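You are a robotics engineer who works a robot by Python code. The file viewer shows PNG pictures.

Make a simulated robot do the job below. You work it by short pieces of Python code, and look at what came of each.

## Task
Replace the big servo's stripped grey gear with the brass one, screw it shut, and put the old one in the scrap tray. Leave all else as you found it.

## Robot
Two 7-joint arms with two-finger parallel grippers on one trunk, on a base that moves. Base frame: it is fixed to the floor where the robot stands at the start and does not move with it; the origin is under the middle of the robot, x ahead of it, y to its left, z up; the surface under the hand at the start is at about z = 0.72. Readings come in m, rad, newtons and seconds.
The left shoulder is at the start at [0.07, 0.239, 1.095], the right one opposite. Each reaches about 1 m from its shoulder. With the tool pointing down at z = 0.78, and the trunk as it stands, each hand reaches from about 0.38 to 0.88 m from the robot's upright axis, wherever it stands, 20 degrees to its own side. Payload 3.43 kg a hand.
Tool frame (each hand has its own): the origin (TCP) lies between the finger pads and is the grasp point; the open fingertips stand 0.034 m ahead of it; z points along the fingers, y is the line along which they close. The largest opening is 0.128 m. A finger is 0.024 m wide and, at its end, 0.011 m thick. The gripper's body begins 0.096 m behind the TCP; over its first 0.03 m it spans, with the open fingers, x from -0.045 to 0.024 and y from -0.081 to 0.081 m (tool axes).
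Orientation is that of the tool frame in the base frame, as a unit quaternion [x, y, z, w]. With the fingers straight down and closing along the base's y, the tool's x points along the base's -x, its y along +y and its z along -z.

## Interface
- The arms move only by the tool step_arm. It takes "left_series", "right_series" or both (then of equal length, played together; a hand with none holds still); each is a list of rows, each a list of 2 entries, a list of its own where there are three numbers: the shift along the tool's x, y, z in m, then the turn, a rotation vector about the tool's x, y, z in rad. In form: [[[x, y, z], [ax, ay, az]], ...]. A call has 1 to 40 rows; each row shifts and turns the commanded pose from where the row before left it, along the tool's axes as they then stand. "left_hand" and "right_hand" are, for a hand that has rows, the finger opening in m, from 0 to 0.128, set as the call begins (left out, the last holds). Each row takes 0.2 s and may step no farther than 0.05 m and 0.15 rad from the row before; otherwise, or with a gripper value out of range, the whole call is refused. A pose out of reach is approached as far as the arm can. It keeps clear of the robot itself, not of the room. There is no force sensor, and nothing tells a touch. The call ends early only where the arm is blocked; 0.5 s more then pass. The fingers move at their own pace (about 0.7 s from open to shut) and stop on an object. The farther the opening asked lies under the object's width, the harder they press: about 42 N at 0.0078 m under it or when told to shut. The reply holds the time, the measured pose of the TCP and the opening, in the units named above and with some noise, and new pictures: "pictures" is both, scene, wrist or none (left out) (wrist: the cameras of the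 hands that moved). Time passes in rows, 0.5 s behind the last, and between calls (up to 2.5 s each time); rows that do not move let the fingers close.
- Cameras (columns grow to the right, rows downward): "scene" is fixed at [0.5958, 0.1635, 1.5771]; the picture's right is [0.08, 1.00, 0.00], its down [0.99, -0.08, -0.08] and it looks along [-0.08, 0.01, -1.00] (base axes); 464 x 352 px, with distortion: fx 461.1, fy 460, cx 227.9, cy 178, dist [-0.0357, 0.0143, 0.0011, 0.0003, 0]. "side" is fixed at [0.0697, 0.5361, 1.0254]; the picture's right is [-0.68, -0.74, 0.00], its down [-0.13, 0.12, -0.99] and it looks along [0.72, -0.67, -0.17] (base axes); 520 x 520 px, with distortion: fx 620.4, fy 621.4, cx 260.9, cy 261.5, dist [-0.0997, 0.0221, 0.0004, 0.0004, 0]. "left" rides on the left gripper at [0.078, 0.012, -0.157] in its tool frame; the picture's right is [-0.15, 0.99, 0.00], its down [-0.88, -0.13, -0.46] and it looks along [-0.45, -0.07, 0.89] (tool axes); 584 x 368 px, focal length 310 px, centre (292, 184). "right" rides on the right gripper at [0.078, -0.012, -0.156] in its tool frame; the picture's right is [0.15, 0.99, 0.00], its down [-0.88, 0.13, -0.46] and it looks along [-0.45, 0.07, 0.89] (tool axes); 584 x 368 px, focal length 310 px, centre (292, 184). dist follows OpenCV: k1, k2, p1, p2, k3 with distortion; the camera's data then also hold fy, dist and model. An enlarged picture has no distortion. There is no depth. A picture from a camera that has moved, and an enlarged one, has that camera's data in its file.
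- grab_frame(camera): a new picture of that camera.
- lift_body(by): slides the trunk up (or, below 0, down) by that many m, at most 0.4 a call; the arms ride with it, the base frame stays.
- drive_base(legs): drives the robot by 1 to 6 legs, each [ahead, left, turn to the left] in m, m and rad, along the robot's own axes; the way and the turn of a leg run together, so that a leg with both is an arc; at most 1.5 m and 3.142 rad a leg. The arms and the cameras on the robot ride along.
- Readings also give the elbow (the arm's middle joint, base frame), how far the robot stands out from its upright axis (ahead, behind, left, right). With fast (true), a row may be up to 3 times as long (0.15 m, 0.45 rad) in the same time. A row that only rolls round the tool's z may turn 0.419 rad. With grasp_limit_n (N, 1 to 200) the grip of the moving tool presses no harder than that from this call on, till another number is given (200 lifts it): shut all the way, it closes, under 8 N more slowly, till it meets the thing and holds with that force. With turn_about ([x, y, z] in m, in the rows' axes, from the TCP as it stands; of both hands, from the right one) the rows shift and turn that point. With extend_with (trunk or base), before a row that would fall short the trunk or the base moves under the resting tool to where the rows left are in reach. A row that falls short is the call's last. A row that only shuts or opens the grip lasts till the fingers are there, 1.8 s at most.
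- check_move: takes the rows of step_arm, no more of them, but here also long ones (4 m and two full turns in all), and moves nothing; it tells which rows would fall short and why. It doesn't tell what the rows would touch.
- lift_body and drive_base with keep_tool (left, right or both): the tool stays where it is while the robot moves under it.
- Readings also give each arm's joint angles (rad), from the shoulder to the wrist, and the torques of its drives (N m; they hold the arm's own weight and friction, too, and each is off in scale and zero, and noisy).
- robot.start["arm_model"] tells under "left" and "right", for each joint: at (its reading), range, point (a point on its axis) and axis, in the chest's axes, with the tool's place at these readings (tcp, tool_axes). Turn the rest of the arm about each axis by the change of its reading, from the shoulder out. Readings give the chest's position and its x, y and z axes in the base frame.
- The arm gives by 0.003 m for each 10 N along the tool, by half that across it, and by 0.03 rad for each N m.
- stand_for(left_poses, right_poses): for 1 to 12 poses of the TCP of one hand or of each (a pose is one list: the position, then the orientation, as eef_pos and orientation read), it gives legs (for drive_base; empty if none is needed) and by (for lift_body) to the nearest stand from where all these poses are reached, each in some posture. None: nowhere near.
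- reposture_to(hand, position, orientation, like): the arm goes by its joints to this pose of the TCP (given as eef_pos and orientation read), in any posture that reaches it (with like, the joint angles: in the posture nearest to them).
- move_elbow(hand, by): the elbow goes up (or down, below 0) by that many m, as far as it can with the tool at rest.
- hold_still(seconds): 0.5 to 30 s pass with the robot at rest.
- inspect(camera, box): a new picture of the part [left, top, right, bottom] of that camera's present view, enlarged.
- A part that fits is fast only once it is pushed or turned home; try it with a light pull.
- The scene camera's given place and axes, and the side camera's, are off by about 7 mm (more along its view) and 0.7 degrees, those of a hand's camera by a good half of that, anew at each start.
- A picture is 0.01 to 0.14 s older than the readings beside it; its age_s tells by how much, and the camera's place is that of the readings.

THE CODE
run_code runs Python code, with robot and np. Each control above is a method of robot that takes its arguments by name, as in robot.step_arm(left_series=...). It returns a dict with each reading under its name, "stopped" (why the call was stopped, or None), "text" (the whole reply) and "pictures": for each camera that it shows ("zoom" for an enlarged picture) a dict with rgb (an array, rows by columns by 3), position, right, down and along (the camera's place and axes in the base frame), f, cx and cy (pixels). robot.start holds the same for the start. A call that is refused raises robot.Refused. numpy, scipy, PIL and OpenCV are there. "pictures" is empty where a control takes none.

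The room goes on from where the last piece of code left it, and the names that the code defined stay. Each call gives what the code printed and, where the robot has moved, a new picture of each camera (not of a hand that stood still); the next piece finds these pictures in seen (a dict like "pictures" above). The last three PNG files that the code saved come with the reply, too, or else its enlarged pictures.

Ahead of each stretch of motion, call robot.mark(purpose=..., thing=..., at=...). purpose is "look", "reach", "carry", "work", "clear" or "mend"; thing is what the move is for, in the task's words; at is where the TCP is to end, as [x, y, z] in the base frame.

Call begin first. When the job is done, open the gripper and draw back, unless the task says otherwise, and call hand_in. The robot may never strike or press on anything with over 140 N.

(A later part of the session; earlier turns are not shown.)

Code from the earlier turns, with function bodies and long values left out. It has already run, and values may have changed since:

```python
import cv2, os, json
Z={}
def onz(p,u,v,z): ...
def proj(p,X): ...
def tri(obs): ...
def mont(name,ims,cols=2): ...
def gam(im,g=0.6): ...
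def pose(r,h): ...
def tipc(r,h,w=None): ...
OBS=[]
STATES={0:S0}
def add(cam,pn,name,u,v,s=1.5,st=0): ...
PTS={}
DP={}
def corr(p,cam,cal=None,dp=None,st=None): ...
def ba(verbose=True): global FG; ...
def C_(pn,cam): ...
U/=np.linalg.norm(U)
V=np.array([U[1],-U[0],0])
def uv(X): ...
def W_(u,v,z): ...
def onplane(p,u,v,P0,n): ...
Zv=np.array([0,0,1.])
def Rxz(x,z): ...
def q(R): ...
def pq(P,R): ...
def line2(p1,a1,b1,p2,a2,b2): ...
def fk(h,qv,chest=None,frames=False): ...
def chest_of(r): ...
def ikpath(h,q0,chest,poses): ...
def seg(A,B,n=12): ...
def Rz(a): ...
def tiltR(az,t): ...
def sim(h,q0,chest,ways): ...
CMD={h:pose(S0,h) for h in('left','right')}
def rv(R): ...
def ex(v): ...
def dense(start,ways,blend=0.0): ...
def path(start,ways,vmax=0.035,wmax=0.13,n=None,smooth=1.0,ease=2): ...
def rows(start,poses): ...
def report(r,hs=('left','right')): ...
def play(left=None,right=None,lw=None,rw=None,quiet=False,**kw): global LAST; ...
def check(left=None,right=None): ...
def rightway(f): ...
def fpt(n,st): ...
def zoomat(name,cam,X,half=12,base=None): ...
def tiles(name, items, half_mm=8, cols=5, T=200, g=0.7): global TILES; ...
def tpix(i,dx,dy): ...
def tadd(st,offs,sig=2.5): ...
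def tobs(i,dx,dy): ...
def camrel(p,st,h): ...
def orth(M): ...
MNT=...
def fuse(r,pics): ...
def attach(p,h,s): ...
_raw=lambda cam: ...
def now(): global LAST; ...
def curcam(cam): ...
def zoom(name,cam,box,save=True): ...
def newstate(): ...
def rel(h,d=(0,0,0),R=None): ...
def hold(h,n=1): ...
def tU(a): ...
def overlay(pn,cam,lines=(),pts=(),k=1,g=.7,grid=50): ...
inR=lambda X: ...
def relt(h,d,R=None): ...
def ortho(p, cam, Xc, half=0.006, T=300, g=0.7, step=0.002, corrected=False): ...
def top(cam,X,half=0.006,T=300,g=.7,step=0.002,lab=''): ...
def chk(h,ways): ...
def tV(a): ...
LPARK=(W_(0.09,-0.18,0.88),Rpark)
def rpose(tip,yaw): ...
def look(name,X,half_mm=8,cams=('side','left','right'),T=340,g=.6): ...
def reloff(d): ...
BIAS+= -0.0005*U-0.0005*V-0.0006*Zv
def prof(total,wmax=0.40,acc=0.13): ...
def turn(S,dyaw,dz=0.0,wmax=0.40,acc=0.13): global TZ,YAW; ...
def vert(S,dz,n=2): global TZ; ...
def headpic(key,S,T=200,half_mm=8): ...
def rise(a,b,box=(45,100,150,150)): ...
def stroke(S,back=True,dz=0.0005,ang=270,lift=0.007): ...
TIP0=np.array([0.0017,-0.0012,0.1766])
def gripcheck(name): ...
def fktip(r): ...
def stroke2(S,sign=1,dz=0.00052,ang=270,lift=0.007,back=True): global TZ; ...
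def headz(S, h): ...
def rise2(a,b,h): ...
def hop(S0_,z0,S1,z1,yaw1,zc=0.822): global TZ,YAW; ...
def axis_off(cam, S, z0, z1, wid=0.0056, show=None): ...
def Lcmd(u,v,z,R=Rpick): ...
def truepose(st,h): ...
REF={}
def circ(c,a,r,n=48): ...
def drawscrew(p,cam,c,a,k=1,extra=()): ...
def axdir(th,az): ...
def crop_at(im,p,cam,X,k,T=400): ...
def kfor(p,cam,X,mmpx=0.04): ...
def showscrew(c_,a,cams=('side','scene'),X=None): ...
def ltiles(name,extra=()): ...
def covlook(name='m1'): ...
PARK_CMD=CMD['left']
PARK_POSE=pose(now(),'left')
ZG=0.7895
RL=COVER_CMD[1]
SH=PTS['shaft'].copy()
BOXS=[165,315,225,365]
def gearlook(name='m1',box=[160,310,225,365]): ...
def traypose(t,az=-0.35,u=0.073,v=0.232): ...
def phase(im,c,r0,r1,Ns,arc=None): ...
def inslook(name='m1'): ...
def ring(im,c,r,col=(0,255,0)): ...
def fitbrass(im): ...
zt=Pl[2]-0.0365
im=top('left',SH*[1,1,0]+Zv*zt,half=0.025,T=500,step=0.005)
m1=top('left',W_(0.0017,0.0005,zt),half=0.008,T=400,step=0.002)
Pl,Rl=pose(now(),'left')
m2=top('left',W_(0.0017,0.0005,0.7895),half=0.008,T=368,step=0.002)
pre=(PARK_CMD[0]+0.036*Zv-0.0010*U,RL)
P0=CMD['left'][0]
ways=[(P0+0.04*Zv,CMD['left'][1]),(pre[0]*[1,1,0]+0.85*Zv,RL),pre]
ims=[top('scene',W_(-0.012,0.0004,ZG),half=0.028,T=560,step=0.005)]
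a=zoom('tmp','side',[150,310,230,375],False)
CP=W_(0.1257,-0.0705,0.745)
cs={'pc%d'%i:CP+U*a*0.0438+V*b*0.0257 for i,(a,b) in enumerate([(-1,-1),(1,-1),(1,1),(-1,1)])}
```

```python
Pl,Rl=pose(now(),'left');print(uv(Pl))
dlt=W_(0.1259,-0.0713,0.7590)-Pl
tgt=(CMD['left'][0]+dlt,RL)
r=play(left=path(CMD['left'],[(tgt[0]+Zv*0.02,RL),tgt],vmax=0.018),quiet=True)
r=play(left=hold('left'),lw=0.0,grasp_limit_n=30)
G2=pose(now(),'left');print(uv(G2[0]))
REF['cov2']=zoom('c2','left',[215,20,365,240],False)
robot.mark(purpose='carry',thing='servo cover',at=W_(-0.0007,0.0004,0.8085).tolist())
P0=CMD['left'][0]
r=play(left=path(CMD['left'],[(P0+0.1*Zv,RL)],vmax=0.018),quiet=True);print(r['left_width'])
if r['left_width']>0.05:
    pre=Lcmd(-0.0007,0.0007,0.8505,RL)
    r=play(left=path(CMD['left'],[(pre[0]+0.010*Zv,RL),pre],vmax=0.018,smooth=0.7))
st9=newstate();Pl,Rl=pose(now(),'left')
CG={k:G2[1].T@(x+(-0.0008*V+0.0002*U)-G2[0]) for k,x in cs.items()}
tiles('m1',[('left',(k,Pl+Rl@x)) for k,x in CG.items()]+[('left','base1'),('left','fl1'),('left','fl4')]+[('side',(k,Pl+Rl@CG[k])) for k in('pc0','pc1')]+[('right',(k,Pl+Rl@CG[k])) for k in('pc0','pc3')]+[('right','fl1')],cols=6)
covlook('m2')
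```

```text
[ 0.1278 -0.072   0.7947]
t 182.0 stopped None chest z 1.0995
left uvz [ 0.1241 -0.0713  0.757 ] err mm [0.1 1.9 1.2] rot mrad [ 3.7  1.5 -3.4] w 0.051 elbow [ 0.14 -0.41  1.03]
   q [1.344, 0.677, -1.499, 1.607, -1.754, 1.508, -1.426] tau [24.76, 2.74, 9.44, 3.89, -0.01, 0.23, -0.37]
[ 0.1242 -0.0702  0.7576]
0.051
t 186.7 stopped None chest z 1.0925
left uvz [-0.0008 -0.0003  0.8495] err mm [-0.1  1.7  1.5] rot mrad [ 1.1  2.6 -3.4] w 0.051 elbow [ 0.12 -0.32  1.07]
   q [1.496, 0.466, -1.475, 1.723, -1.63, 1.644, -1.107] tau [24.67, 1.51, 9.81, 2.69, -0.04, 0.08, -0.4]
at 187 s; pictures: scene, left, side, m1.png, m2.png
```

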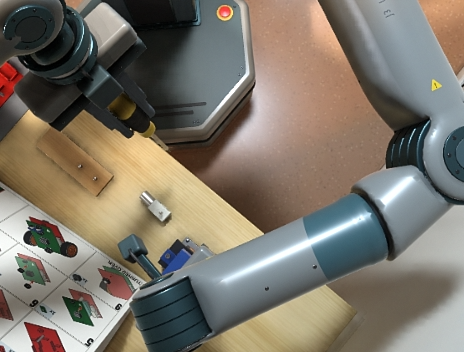

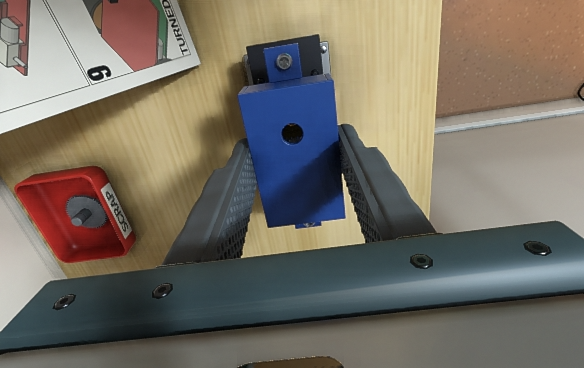

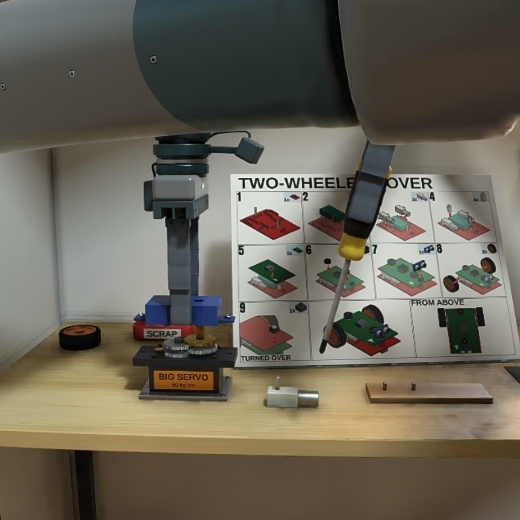

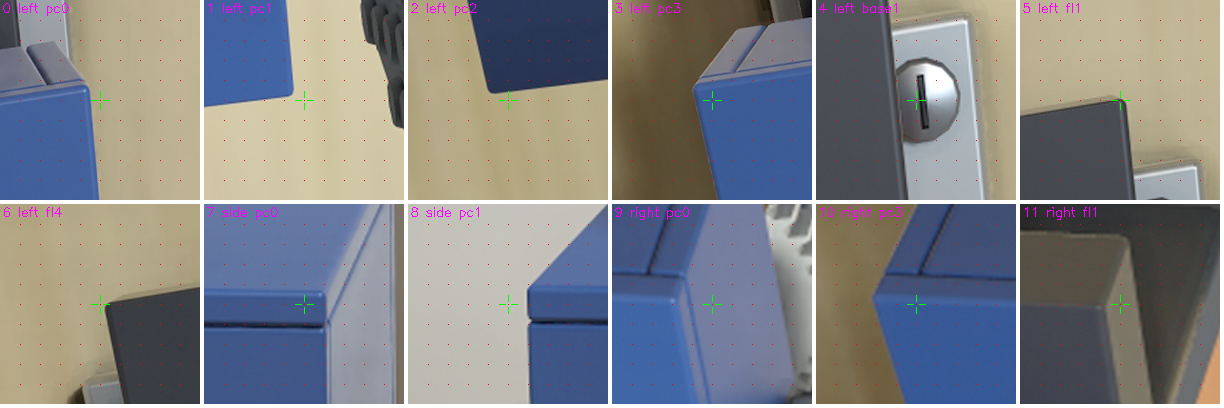

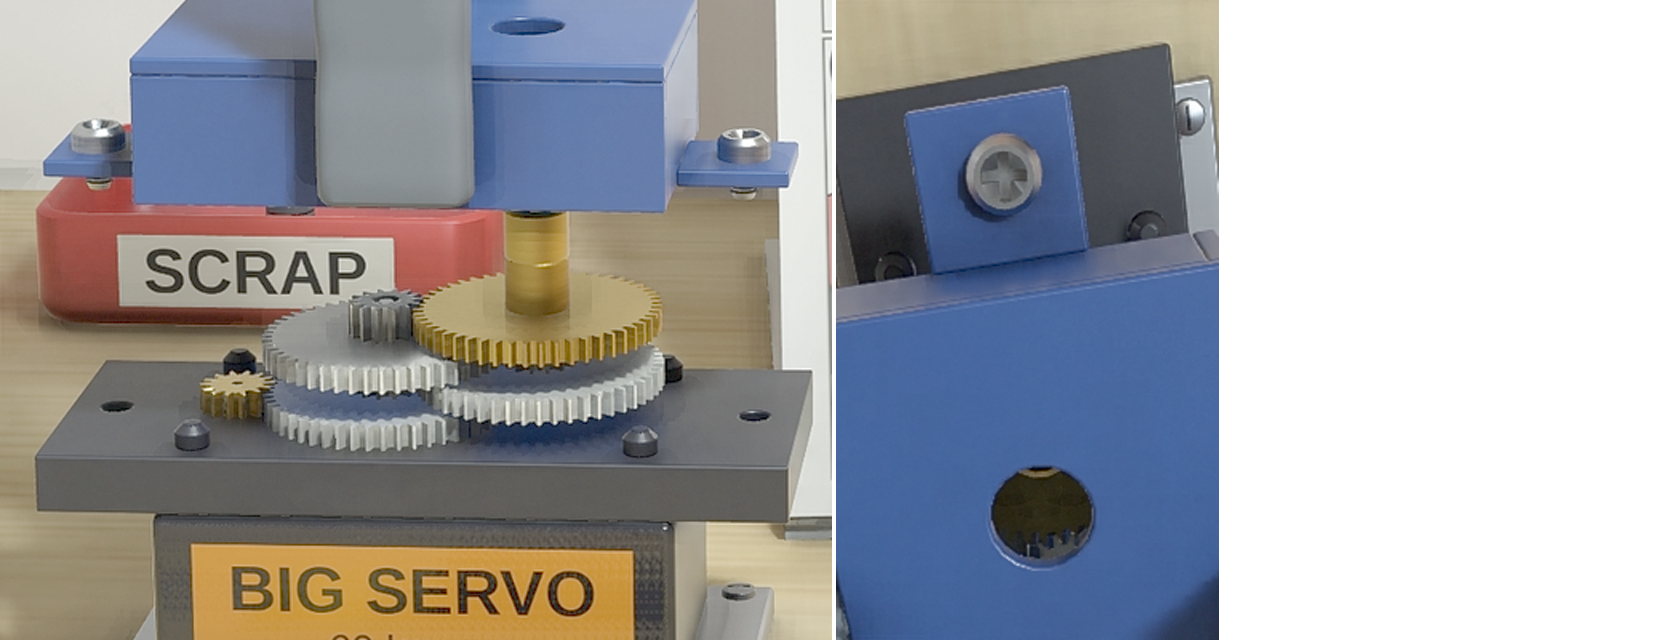

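```python
tadd(st9,{0:(-12,-13),1:(-11,-6),2:(-19,-7),3:(-18,-11),4:(6,2),5:(6,0),6:(4,3),7:(21,-12),8:(20,-14),9:(-28,-12),10:(-42,-8),11:(-16,4)})
o=[x for x in OBS if x[3]=='pc2'];OBS[:]=[x for x in OBS if x[3]!='pc2']
ba(False)
cur=np.array([PTS['pc0'],PTS['pc1'],PTS['pc3']]);org=np.array([PTS['c1'],PTS['c2'],PTS['c4']])
for a,b in zip(cur,org): print(((uv(a)-uv(b))*1000).round(2))
pp=corr(o[0][1],'left',None,DP[(st9,'left')],STATES[st9]);X=onz(pp,o[0][4],o[0][5],cur[:,2].mean());print(((uv(X)-uv(PTS['c3']))*1000).round(2))
P9,R9=truepose(st9,'left');print(uv(P9))
```

```text
[ 0.8 -0.2 43.1]
[ 0.8  0.  44.1]
[ 1.   0.  43.7]
[ 0.7  0.  43.4]
[-0.0004  0.0004  0.85  ]
at 187 s; pictures: none, as the robot has not moved
```

```python
r=play(left=path(CMD['left'],[rel('left',(-0.0008,0,-0.008)),rel('left',(-0.0008,0,-0.0265))],vmax=0.007,ease=1.5,smooth=0))
def covpos(name):
    Pl,Rl=pose(now(),'left');dz=Pl[2]-P9[2]+0.0435
    tiles(name,[(c,(k,PTS[k]+Zv*dz)) for c,k in[('left','c1'),('left','c2'),('left','c3'),('left','c4'),('side','c1'),('side','c2'),('right','c1'),('right','c4')]]+[('left','base1'),('left','fl1'),('left','fl4'),('right','fl1')],cols=6);print('dz',dz)
covpos('m1');covlook('m2')
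```

```text
t 188.2 stopped None chest z 1.0925
left uvz [-0.001   0.0011  0.8245] err mm [0.5 3.1 3. ] rot mrad [ 1.1  2.6 -3.4] w 0.051 elbow [ 0.12 -0.32  1.05]
   q [1.461, 0.464, -1.492, 1.717, -1.667, 1.614, -1.108] tau [25.28, 1.8, 9.93, 3.07, -0.07, 0.09, -0.39]
dz 0.017391613787913332
at 188 s; pictures: scene, left, side, m1.png, m2.png
```

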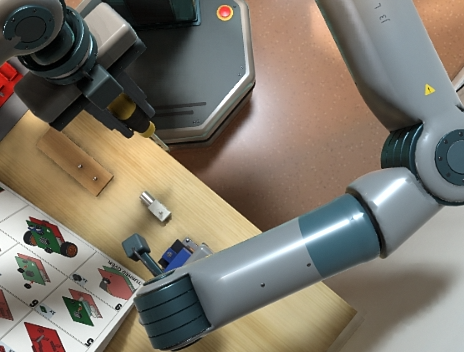

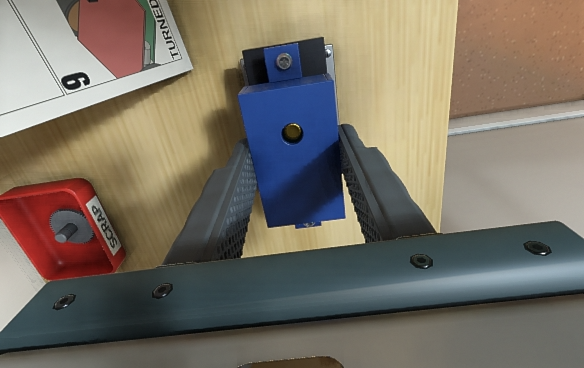

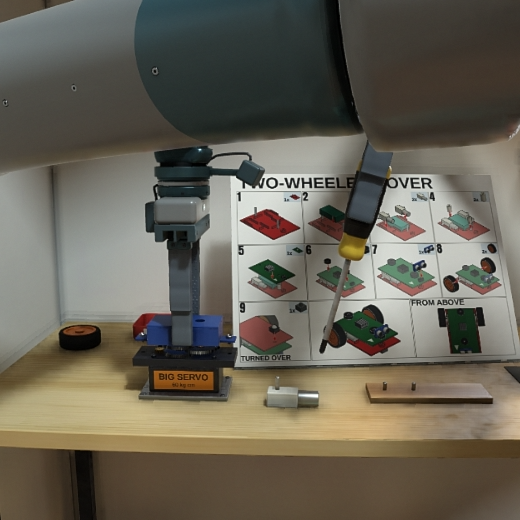

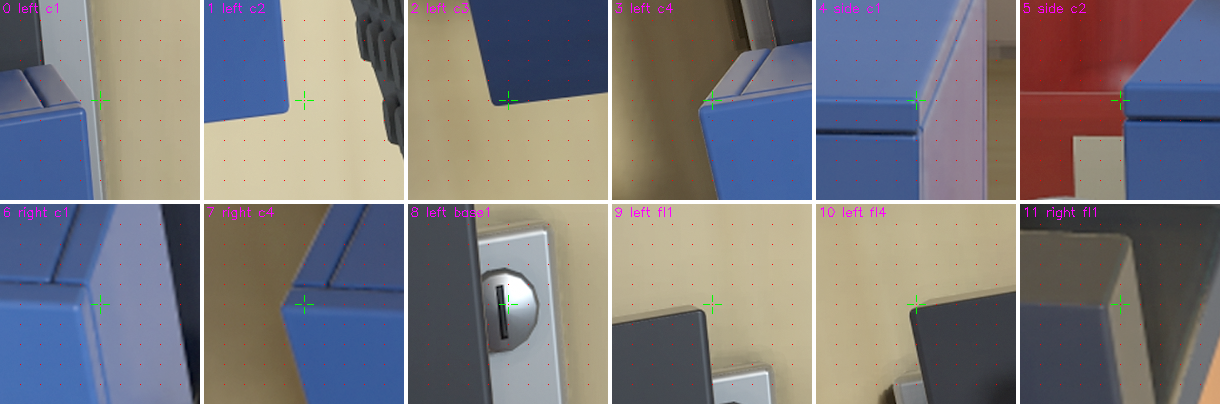

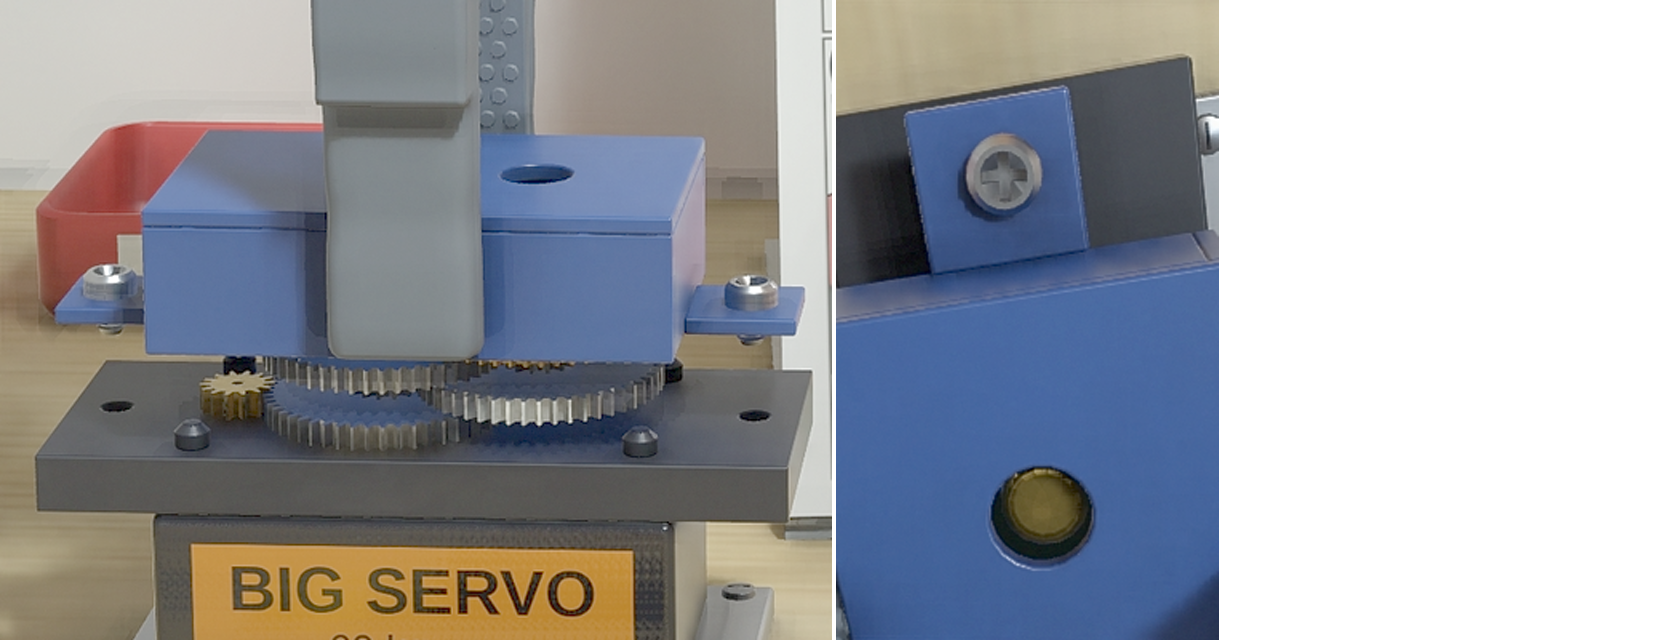

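```python
r=play(left=path(CMD['left'],[rel('left',(0.0002,-0.0004,-0.002)),rel('left',(0.0002,-0.0004,-0.0184))],vmax=0.003,ease=1.5,smooth=0))
covpos('m1');covlook('m2')
```

```text
t 190.0 stopped None chest z 1.0926
left uvz [-0.001   0.0008  0.8072] err mm [0.3 3.2 4.1] rot mrad [ 1.1  2.6 -3.4] w 0.051 elbow [ 0.12 -0.32  1.04]
   q [1.436, 0.466, -1.504, 1.714, -1.691, 1.593, -1.114] tau [24.25, 2.16, 9.79, 2.84, -0.07, 0.21, -0.48]
dz 0.0011028954178480405
at 190 s; pictures: scene, left, side, m1.png, m2.png
```

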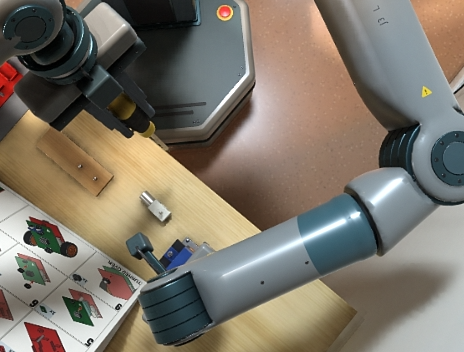

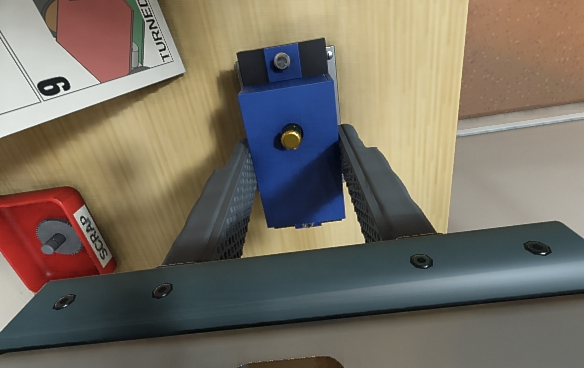

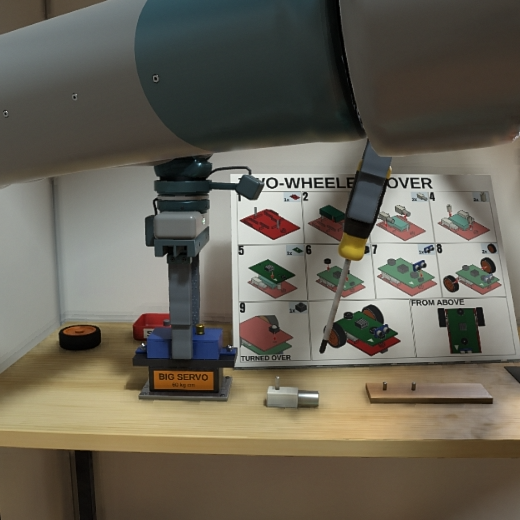

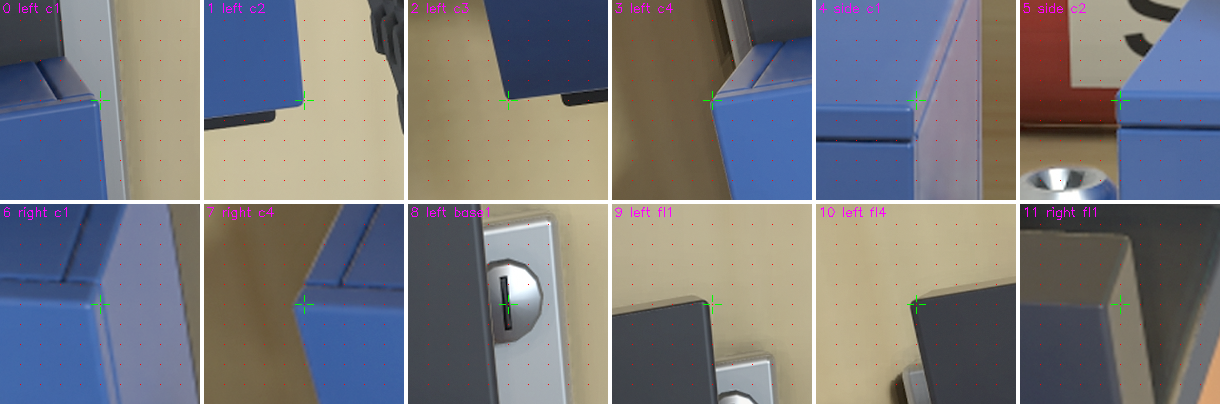

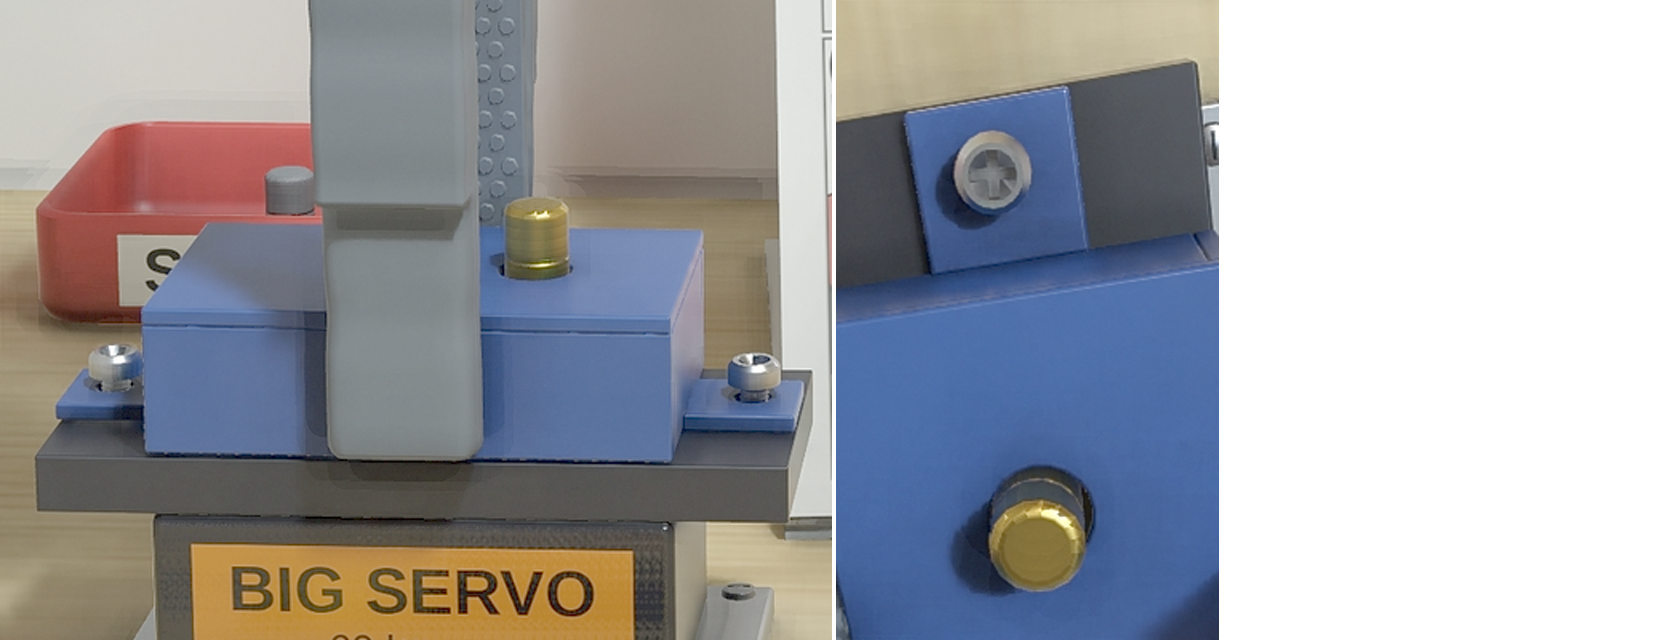

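```python
SA=PTS['screwA'].copy();SB=PTS['screwB'].copy();print(uv(SA),uv(SB))
a=zoom('tmp','side',[128,310,240,405],False)
mont('m1',[top('left',SA+Zv*0.0031,half=0.006,T=360),top('right',SA+Zv*0.0031,half=0.006,T=360)],2)
mont('m2',[gam(REF['covS']['rgb'],.5)[80:320],gam(a['rgb'],.5)[80:320]],1)
```

```text
[-0.0556  0.0006  0.7767] [0.0545 0.0006 0.7766]
at 190 s; pictures: m1.png, m2.png
```

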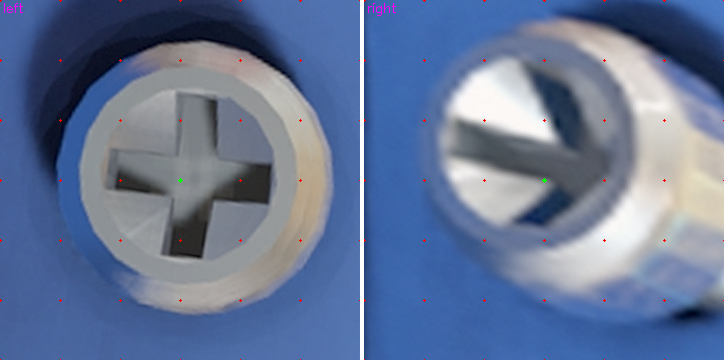

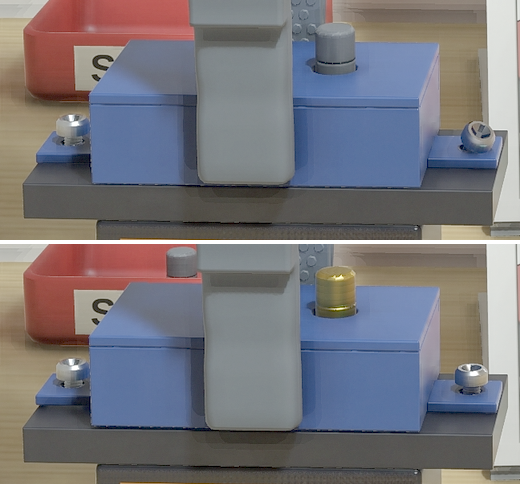

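```python
P0=CMD['left'][0]
lp=hold('left',3)+path(CMD['left'],[(P0+0.055*Zv,RL),(W_(0.04,-0.07,0.885),tV(0.1)@tU(-0.15)@RL),LPARK],vmax=0.03,smooth=1.0)
YAW=np.radians(256.5);HA=0.0031;TZ=SA[2]+HA+0.003
BIAS+=0.0005*U-0.0015*V
tgt=rpose([SA[0],SA[1],TZ],YAW)
rp=hold('right',9)+path(CMD['right'],[(tgt[0]+0.035*Zv-0.01*U,tgt[1]),(tgt[0]+0.015*Zv,tgt[1]),tgt],vmax=0.025,smooth=0.8,ease=3)
print(len(lp),len(rp));check(lp+[lp[-1]]*(len(rp)-len(lp)),rp)
robot.mark(purpose='reach',thing='first cover screw',at=tgt[0].tolist())
r=play(lp,rp,lw=0.075)
look('m1',SA+Zv*0.003,half_mm=8.5)
tiles('m2',[('left',('B',SB+Zv*0.0031)),('side',('B',SB+Zv*0.0031)),('left','shaft'),('left','c2'),('left','c1')],cols=5)
```

```text
14 22
every row is in reach
t 195.1 stopped None chest z 1.0944
left uvz [ 0.0898 -0.176   0.883 ] err mm [-0.2  4.   3. ] rot mrad [3.5 0.4 0.1] w 0.0751 elbow [ 0.14 -0.58  1.03]
   q [1.258, 1.068, -1.182, 1.784, -1.136, 1.447, -1.768] tau [18.31, 5.92, 9.74, 3.26, 0.72, -0.11, -0.42]
right uvz [-0.0546 -0.0006  0.9583] err mm [ 0.8 -1.3 -2.3] rot mrad [  2.5  -1.4 -13.1] w 0.0282 elbow [-0.35  0.18  1.17]
   q [1.751, 0.154, -1.532, 1.593, -1.396, 1.627, -2.231] tau [17.36, 0.88, 15.88, -1.03, -0.18, 0.16, -0.65]
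at 195 s; pictures: scene, right, left, side, m1.png, m2.png
```

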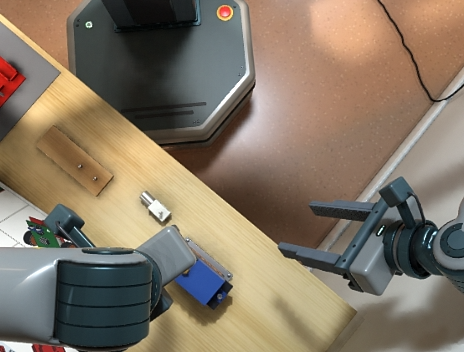

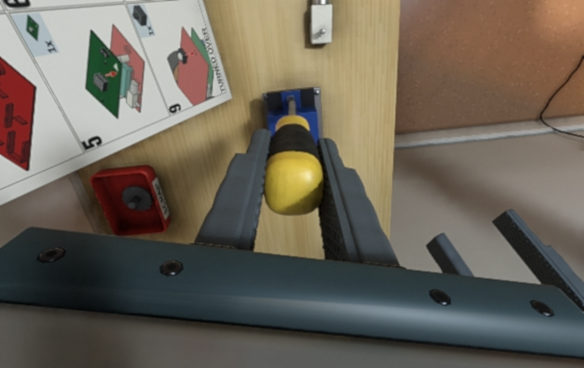

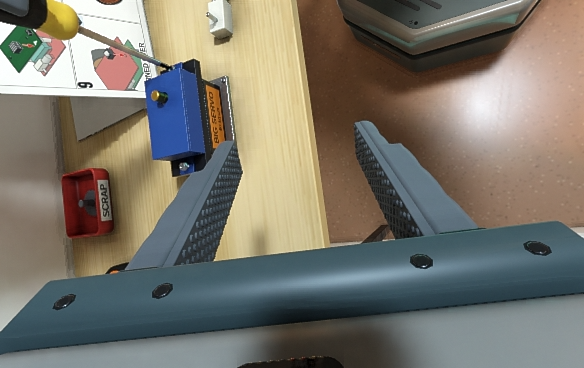

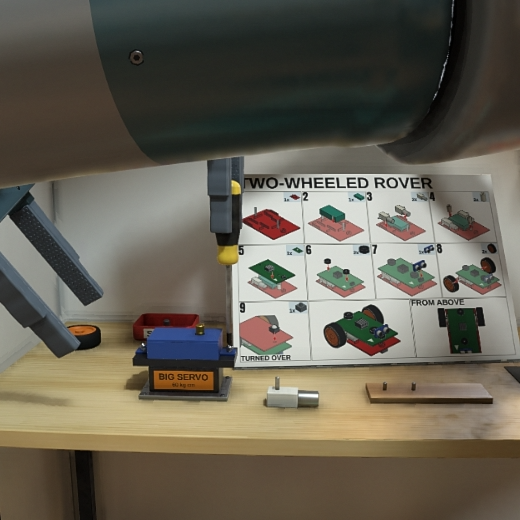

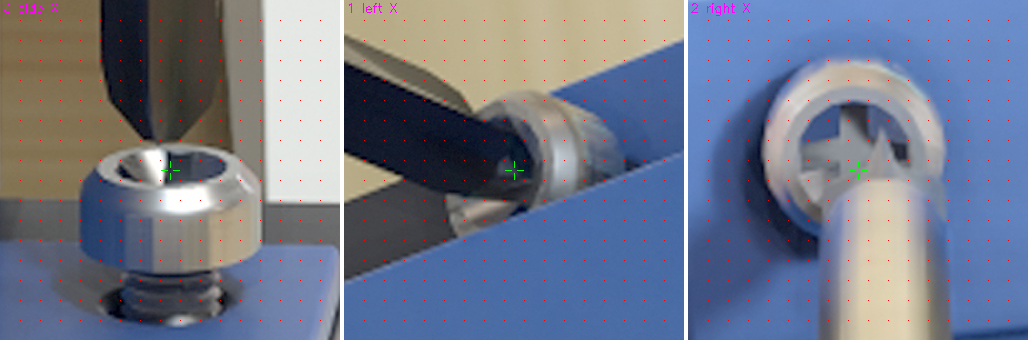

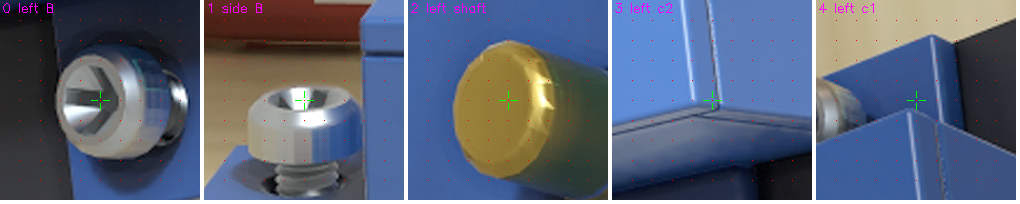

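```python
def attach0(p,h,s):
    P,R=pose(s,h);Rm=R@MNT[h][1];p=dict(p);p.update(position=P+R@MNT[h][0],right=Rm[:,0],down=Rm[:,1],along=Rm[:,2]);return p
FROZ={'s':dict(now()),'d':np.zeros(3)}
_p=attach0(_raw('left'),'left',FROZ['s']);FROZ['d0']=0.0010*_p['right']-0.00055*_p['down'];FROZ['d']=FROZ['d0'].copy()
def attach(p,h,s):
    if h=='left' and FROZ:
        p=attach0(p,h,FROZ['s']);p['position']=p['position']+FROZ['d'];return p
    return attach0(p,h,s)
RBOX=[175,100,235,138]
def regpic():
    p=robot.inspect(camera='left',box=RBOX)['pictures']['zoom'];return cv2.cvtColor(p['rgb'],cv2.COLOR_RGB2GRAY),p['f']
REG0,RF=regpic()
def register():
    g,_=regpic();t=REG0[50:-50,130:-190];m=cv2.matchTemplate(g,t,cv2.TM_CCOEFF_NORMED);_,v,_,l=cv2.minMaxLoc(m)
    s=0.33/RF;FROZ['d']=FROZ['d0']-(l[0]-130)*s*_p['right']-(l[1]-50)*s*_p['down'];return l[0]-130,l[1]-50,round(v,2)
def tiperr(S,h,show=None):
    reg=register();Pr,Rr=pose(now(),'right');X=Pr+Rr@TIP0;zt=X[2]
    a,n1,w1=axis_off('side',S,zt+0.0045,zt+0.011,show=show);b,n2,w2=axis_off('left',S,zt+0.0045,zt+0.011,show=show)
    e=np.r_[np.linalg.solve(np.array([n1[:2],n2[:2]]),[a,b]),zt-(S[2]+h)]
    f=lambda e:(np.array([e@U,e@V,e[2]])*1000).round(1)
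    er=X-S-Zv*h;print('  tip by cameras',f(e),'by readings',f(er),'widths',round(w1*1000,1),round(w2*1000,1),'reg',reg)
    return e,np.linalg.norm((e-er)[:2])<0.002
sh=[];e,ok=tiperr(SA,HA,sh)
tiles('m2',[('left',('A',SA+Zv*0.0031)),('left',('B',SB+Zv*0.0031)),('left','shaft'),('left','c2'),('left','c1')],cols=5)
mont('m1',sh+[np.dstack([REG0[50:-50,130:-190]]*3)],3)
```

```text
tip by cameras [ 0.2 -1.1  2. ] by readings [ 0.4 -0.3  2. ] widths 6.1 4.2 reg (0, 0, 1.0)
at 195 s; pictures: m2.png, m1.png
```

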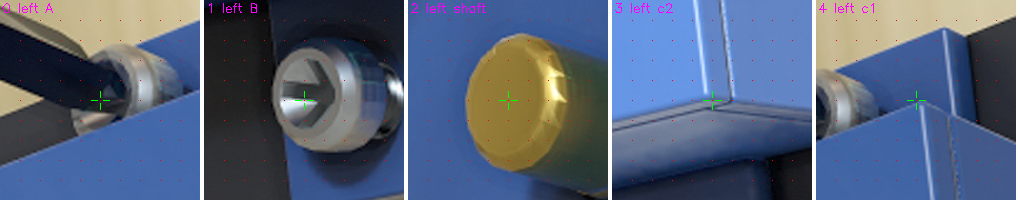

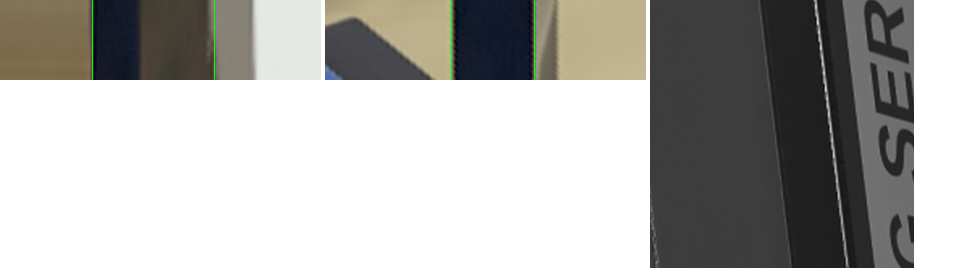

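```python
def axis_off2(cam,S,zt,guess,show=None):
    b=curcam(cam);X=S*[1,1,0]+Zv*(zt+0.017);c=corr(b,cam);dist=(X-c['position'])@c['along']
    p=zoomat('tmp',cam,X,max(6,0.022/dist*c['f']),b);c=corr(p,cam)
    n=np.cross(X-c['position'],Zv);n/=np.linalg.norm(n);st=0.00005
    ss=np.arange(-0.009,0.00901,st);out=[];vis=[]
    for z0,z1 in((0.0045,0.011),(0.019,0.031)):
        zs=zt+np.linspace(z1,z0,30)
        G=np.array([[proj(c,S*[1,1,0]+n*s+Zv*z) for s in ss[[0,-1]]] for z in zs])
        t=np.linspace(0,1,len(ss))[None,:,None];M=(G[:,:1]*(1-t)+G[:,1:]*t).astype(np.float32)
        im=cv2.remap(p['rgb'],M[...,0],M[...,1],cv2.INTER_LINEAR);vis.append(im)
        pr=cv2.GaussianBlur(np.sqrt(im.astype(float)),(0,0),1.5);out.append(np.sqrt(np.median(np.linalg.norm(np.gradient(pr,axis=1),axis=2),0)))
    best=(-1,)
    for i in range(70,len(ss)-70):
        if abs(ss[i]-guess@n)>0.0022:continue
        f=lambda g,ws:max((min(g[i-w],g[i+w])+0.25*(g[i-w]+g[i+w]),w) for w in ws)
        a,wa=f(out[0],range(42,63));b_,wb=f(out[1],range(58,64))
        if a+b_>best[0]:best=(a+b_,i,wa,wb)
    _,i,wa,wb=best
    if show is not None:
        for im,w in zip(vis,(wa,wb)):
            im[:]=gam(im,.6);im[10:20,i-w-1:i-w+1]=(0,255,0);im[10:20,i+w:i+w+2]=(0,255,0)
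        show.append(np.vstack(vis[::-1]))
    return ss[i],n,wa*2*st
def tiperr(S,h,show=None):
    reg=register();Pr,Rr=pose(now(),'right');X=Pr+Rr@TIP0;zt=X[2];er=X-S-Zv*h
    a,n1,w1=axis_off2('side',S,zt,er,show);b,n2,w2=axis_off2('left',S,zt,er,show)
    e=np.r_[np.linalg.solve(np.array([n1[:2],n2[:2]]),[a,b]),er[2]]
    f=lambda e:(np.array([e@U,e@V,e[2]])*1000).round(1)
    print('  tip by cameras',f(e),'by readings',f(er),'widths',round(w1*1000,1),round(w2*1000,1),'reg',reg)
    return e,np.linalg.norm((e-er)[:2])<0.002
sh=[];e,ok=tiperr(SA,HA,sh);mont('m1',sh,2)
```

```text
tip by cameras [ 0.3 -2.3  2. ] by readings [ 0.4 -0.3  2. ] widths 6.0 5.2 reg (0, 0, 1.0)
at 195 s; pictures: m1.png
```

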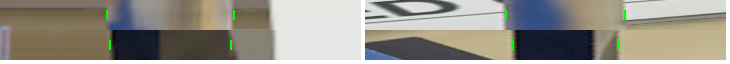

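```python
def seat(S,h,e,pre=0.0025,gain=0.85):
    # take the measured error into the bias, then go down into the cross
    global TZ
    BIAS[:2]+=gain*e[:2];BIAS[2]+=e[2]-(TZ-(S[2]+h));TZ=S[2]+h+e[2]
    z1=S[2]+h-0.0024-pre;top_=max(TZ-0.001,S[2]+h+0.001)
    zs=[top_,top_-0.0005]+list(np.linspace(top_-0.0005,z1,4)[1:])+[z1];TZ=z1
    return [rpose([S[0],S[1],z],YAW) for z in zs]
def headmeas(S,h):
    # height of the head's lower rim in the side camera, against the first picture of this run
    return headz(S,h)
prev=headz(SA,HA)
robot.mark(purpose='work',thing='first cover screw',at=rpose(SA+Zv*(HA-0.005),YAW)[0].tolist())
ps=seat(SA,HA,e)
ps+=turn(SA,-np.radians(270),-0.0005,wmax=0.30,acc=0.12)
r=play(right=ps)
look('m2',SA+Zv*0.005,half_mm=13.6)
r=play(right=vert(SA,0.0078,2))
cur=headz(SA,HA);d,dx,v=rise2(prev,cur,HA);print('rise',round(d*1000,2),dx,v);HA+=d;prev=cur
sh=[];e,ok=tiperr(SA,HA,sh)
look('m1',SA+Zv*0.003,half_mm=8.5)
```

```text
t 200.2 stopped None chest z 1.0914
right uvz [-0.0541 -0.0005  0.9538] err mm [ 3.5 -2.2  0.5] rot mrad [ 3.9  7.  -9.9] w 0.0282 elbow [-0.36  0.14  1.28]
   q [2.058, 0.099, -1.969, 1.592, -1.061, 1.251, 2.342] tau [15.26, 2.53, 9.74, -4.21, -1.06, 0.09, -0.53]
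t 200.9 stopped None chest z 1.0914
right uvz [-0.0556  0.0017  0.9599] err mm [ 2.   0.  -1.2] rot mrad [ -0.2  -4.5 -12.7] w 0.0282 elbow [-0.36  0.14  1.28]
   q [2.068, 0.101, -1.967, 1.595, -1.063, 1.255, 2.346] tau [16.31, 1.9, 13.87, -3.84, -0.33, 0.19, -0.39]
rise -0.63 1 0.97
  tip by cameras [0.4 2.2 3.6] by readings [1.5 3.4 3.6] widths 5.8 5.1 reg (-1, 3, 0.99)
at 201 s; pictures: scene, right, side, m2.png, m1.png
```

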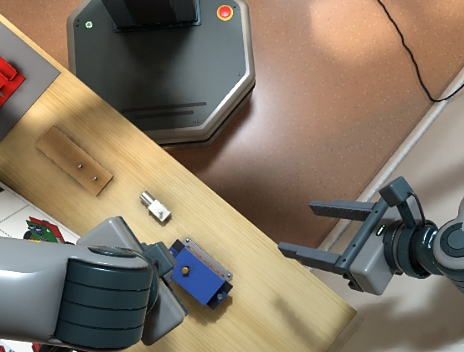

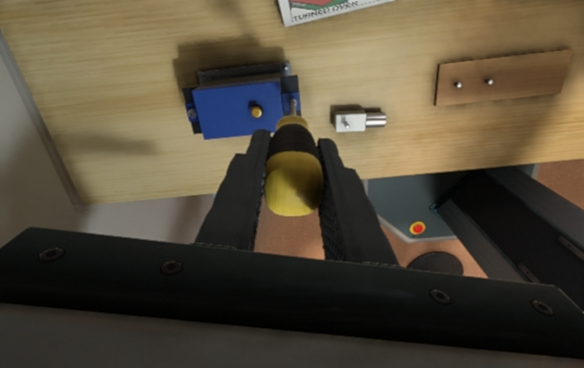

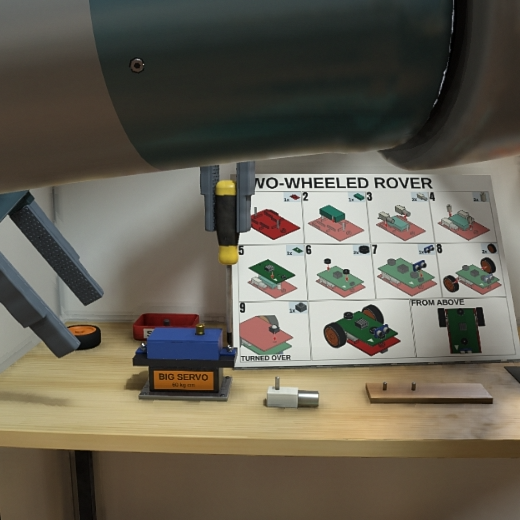

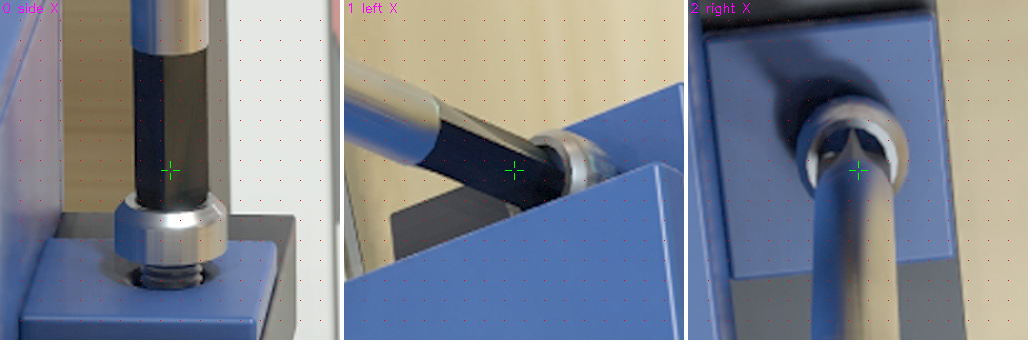

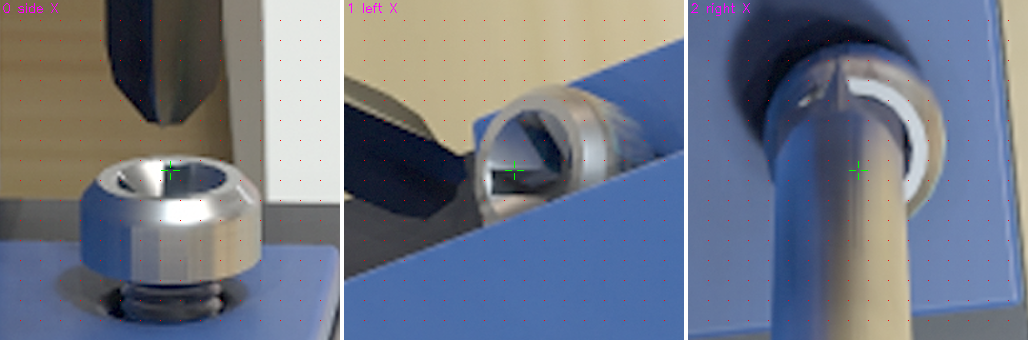

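```python
DRIFT=np.zeros(3)
def turnd(S,dyaw,dz,dxy,wmax,acc):
    global YAW,TZ
    ps=[rpose(np.array([S[0],S[1],TZ+dz*f])+dxy*f,YAW+dyaw*f) for f in prof(dyaw,wmax,acc)]
    YAW+=dyaw;TZ+=dz;BIAS[:]-=dxy;return ps
def tighten(S,h,eprev,ang=270,backang=270):
    global DRIFT
    play(right=turnd(S,np.radians(backang),0,-DRIFT,0.415,0.2),quiet=True)
    DRIFT=DRIFT-0.7*eprev*[1,1,0]
    e,ok=tiperr(S,h)
    if not ok or np.linalg.norm(e[:2])>0.004: print('unsure');return None
    ps=seat(S,h,e)+turnd(S,-np.radians(ang),-0.0006*ang/270,DRIFT*ang/270,0.36,0.13)+vert(S,0,1)+vert(S,0.0078,2)
    return play(right=ps,quiet=True)
for i in range(3):
    r=tighten(SA,HA,e)
    if r is None:break
    cur=headz(SA,HA);d,dx,v=rise2(prev,cur,HA);HA+=d;prev=cur;print('rise',round(d*1000,2),dx,v,'head',round(HA*1000,2),r['right_width'])
    e,ok=tiperr(SA,HA)
    if not -0.0008<d<-0.00045:break
look('m1',SA+Zv*0.001,half_mm=8.5)
```

```text
tip by cameras [-0.4  0.8  4.8] by readings [-0.4  1.7  4.8] widths 5.8 5.2 reg (-2, 1, 0.99)
rise -0.58 0 0.98 head 1.89 0.0282
  tip by cameras [-0.8  0.3  2.6] by readings [0.1 0.7 2.6] widths 5.9 5.1 reg (-2, 2, 0.99)
  tip by cameras [-0.2 -0.4  2.7] by readings [0.2 2.  2.7] widths 5.9 5.2 reg (-3, 1, 0.99)
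unsure
at 213 s; pictures: scene, right, side, m1.png
```

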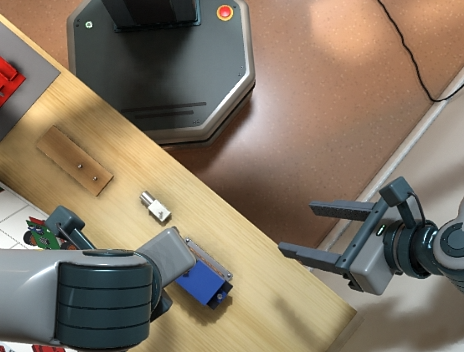

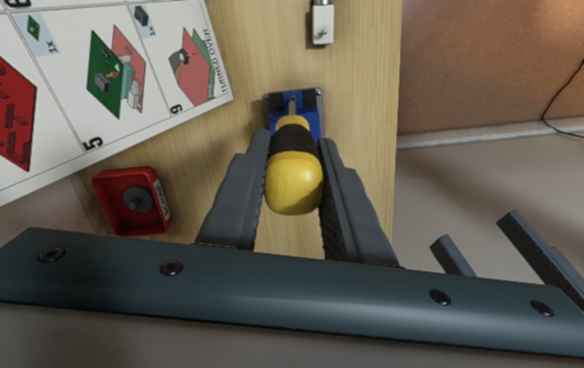

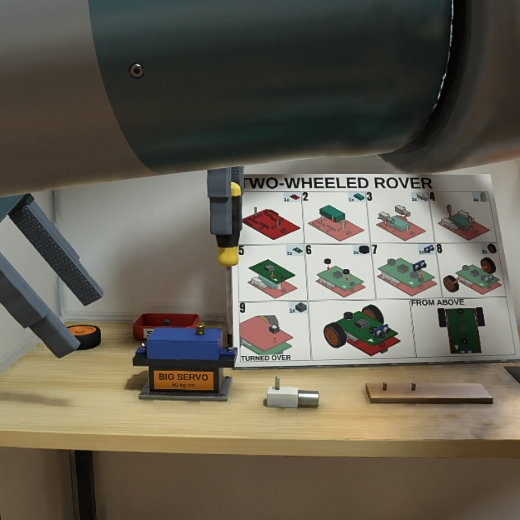

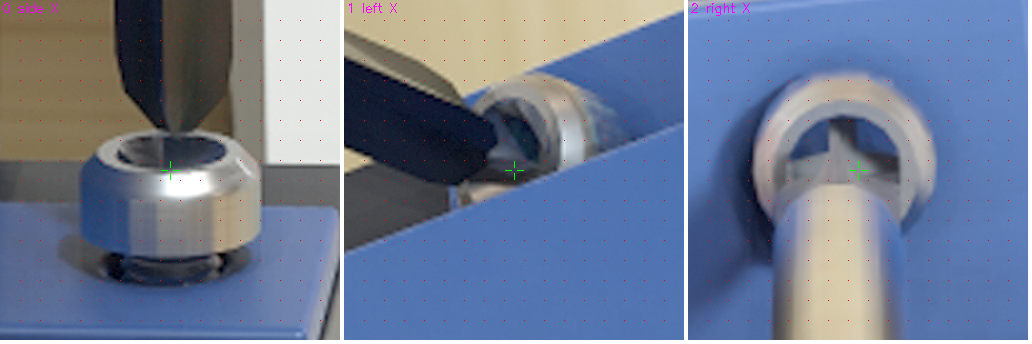

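```python
_te=tiperr
def tiperr(S,h,show=None):
    e,_=_te(S,h,show);Pr,Rr=pose(now(),'right');er=Pr+Rr@TIP0-S-Zv*h
    ok=np.linalg.norm((e-er)[:2])<0.0035
    e[:2]=0.8*e[:2]+0.2*er[:2];e[2]-=0.001
    return e,ok
def tstroke(S,h,e,ang=270,pre=0.003):
    ps=seat(S,h,e,pre=pre)+turnd(S,-np.radians(ang),-0.0006*ang/270,DRIFT*ang/270,0.36,0.13)+vert(S,0,1)+vert(S,0.0055+pre,2)
    return play(right=ps,quiet=True)
def tighten(S,h,eprev,ang=270,backang=270):
    global DRIFT
    play(right=turnd(S,np.radians(backang),0,-DRIFT*backang/270,0.415,0.2),quiet=True)
    DRIFT=DRIFT-0.6*eprev*[1,1,0]
    e,ok=tiperr(S,h)
    if not ok or np.linalg.norm(e[:2])>0.004: print('unsure');return None
    return tstroke(S,h,e,ang)
e,ok=tiperr(SA,HA)
for i in range(2):
    r=tstroke(SA,HA,e) if i==0 else tighten(SA,HA,e)
    if r is None:break
    cur=headz(SA,HA);d,dx,v=rise2(prev,cur,HA);HA+=d;prev=cur;print('rise',round(d*1000,2),dx,v,'head',round(HA*1000,2),r['right_width'])
    e,ok=tiperr(SA,HA)
    if not -0.0008<d<-0.00045:break
look('m1',SA+Zv*0.001,half_mm=8.5)
```

```text
tip by cameras [-0.2 -0.4  2.7] by readings [0.2 2.  2.7] widths 5.9 5.2 reg (-3, 1, 0.99)
rise -0.58 1 0.98 head 1.31 0.0282
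  tip by cameras [-0.1 -0.2  5. ] by readings [0.6 0.3 5. ] widths 5.9 5.2 reg (-2, 0, 0.98)
  tip by cameras [0.1 0.5 4.2] by readings [-0.4  1.8  4.2] widths 5.9 5.2 reg (-3, 0, 0.98)
rise -0.58 0 0.98 head 0.73 0.0282
  tip by cameras [ 0.3 -0.3  4.8] by readings [0.6 0.1 4.8] widths 5.8 5.1 reg (-1, 3, 0.99)
at 227 s; pictures: scene, right, side, m1.png
```

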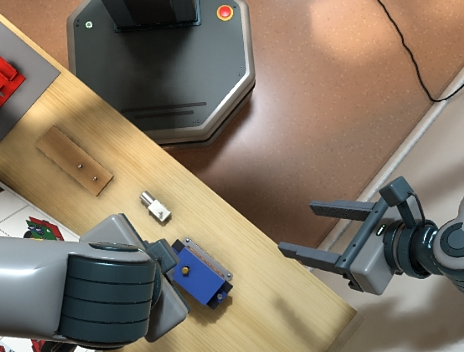

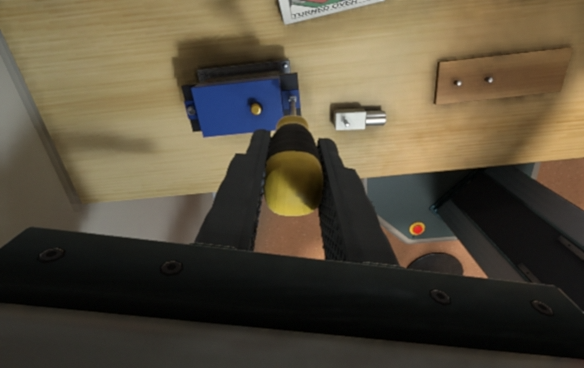

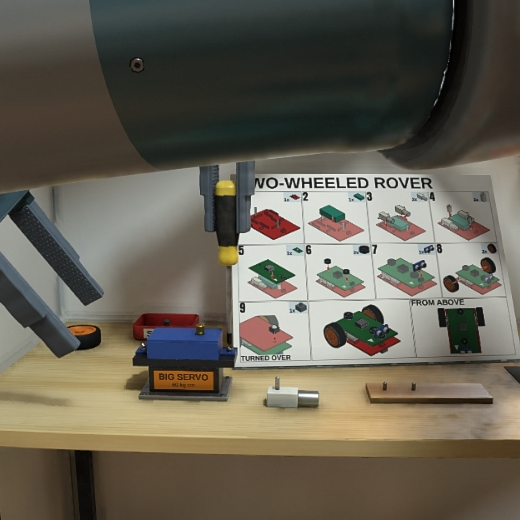

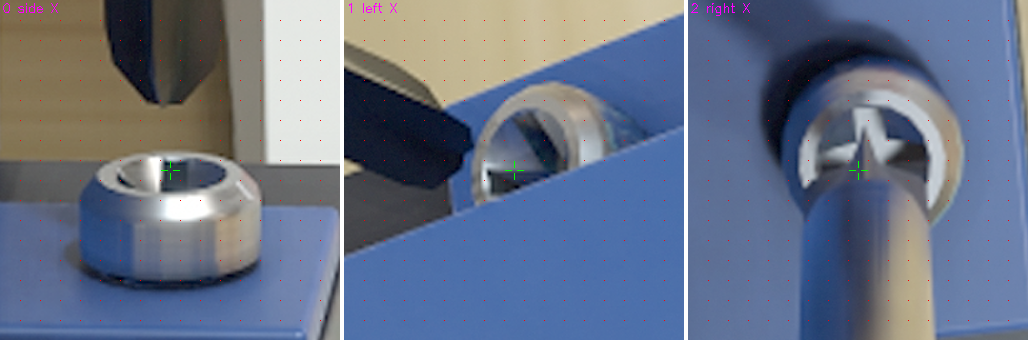

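```python
r=tighten(SA,HA,e)
cur=headz(SA,HA);d,dx,v=rise2(prev,cur,HA);HA+=d;prev=cur;print('rise',round(d*1000,2),dx,v,'head',round(HA*1000,2),r['right_width'])
look('m1',SA+Zv*0.001,half_mm=8.5)
e,ok=tiperr(SA,HA)
r=play(right=turnd(SA,np.radians(180),0,-DRIFT*180/270,0.415,0.2))
e,ok=tiperr(SA,HA)
look('m2',SA+Zv*0.001,half_mm=8.5)
```

```text
tip by cameras [ 0.4 -0.   3.9] by readings [0.2 1.7 3.9] widths 6.0 5.3 reg (-3, 1, 0.99)
rise -0.58 0 0.97 head 0.15 0.0282
  tip by cameras [-0.2 -0.8  5. ] by readings [1.4 0.1 5. ] widths 5.9 5.1 reg (-2, 1, 0.99)
t 237.6 stopped None chest z 1.0917
right uvz [-0.0543  0.0039  0.958 ] err mm [ 2.2  1.4 -0.4] rot mrad [ -3.7  -2.5 -12.7] w 0.0282 elbow [-0.35  0.18  1.17]
   q [1.766, 0.157, -1.552, 1.59, -1.382, 1.616, -0.67] tau [17.36, 0.52, 15.38, -1.81, -0.25, 0.3, -0.53]
  tip by cameras [1.5 0.6 4.3] by readings [0.4 1.9 4.3] widths 5.7 5.2 reg (-3, 1, 0.99)
at 238 s; pictures: scene, right, side, m1.png, m2.png
```

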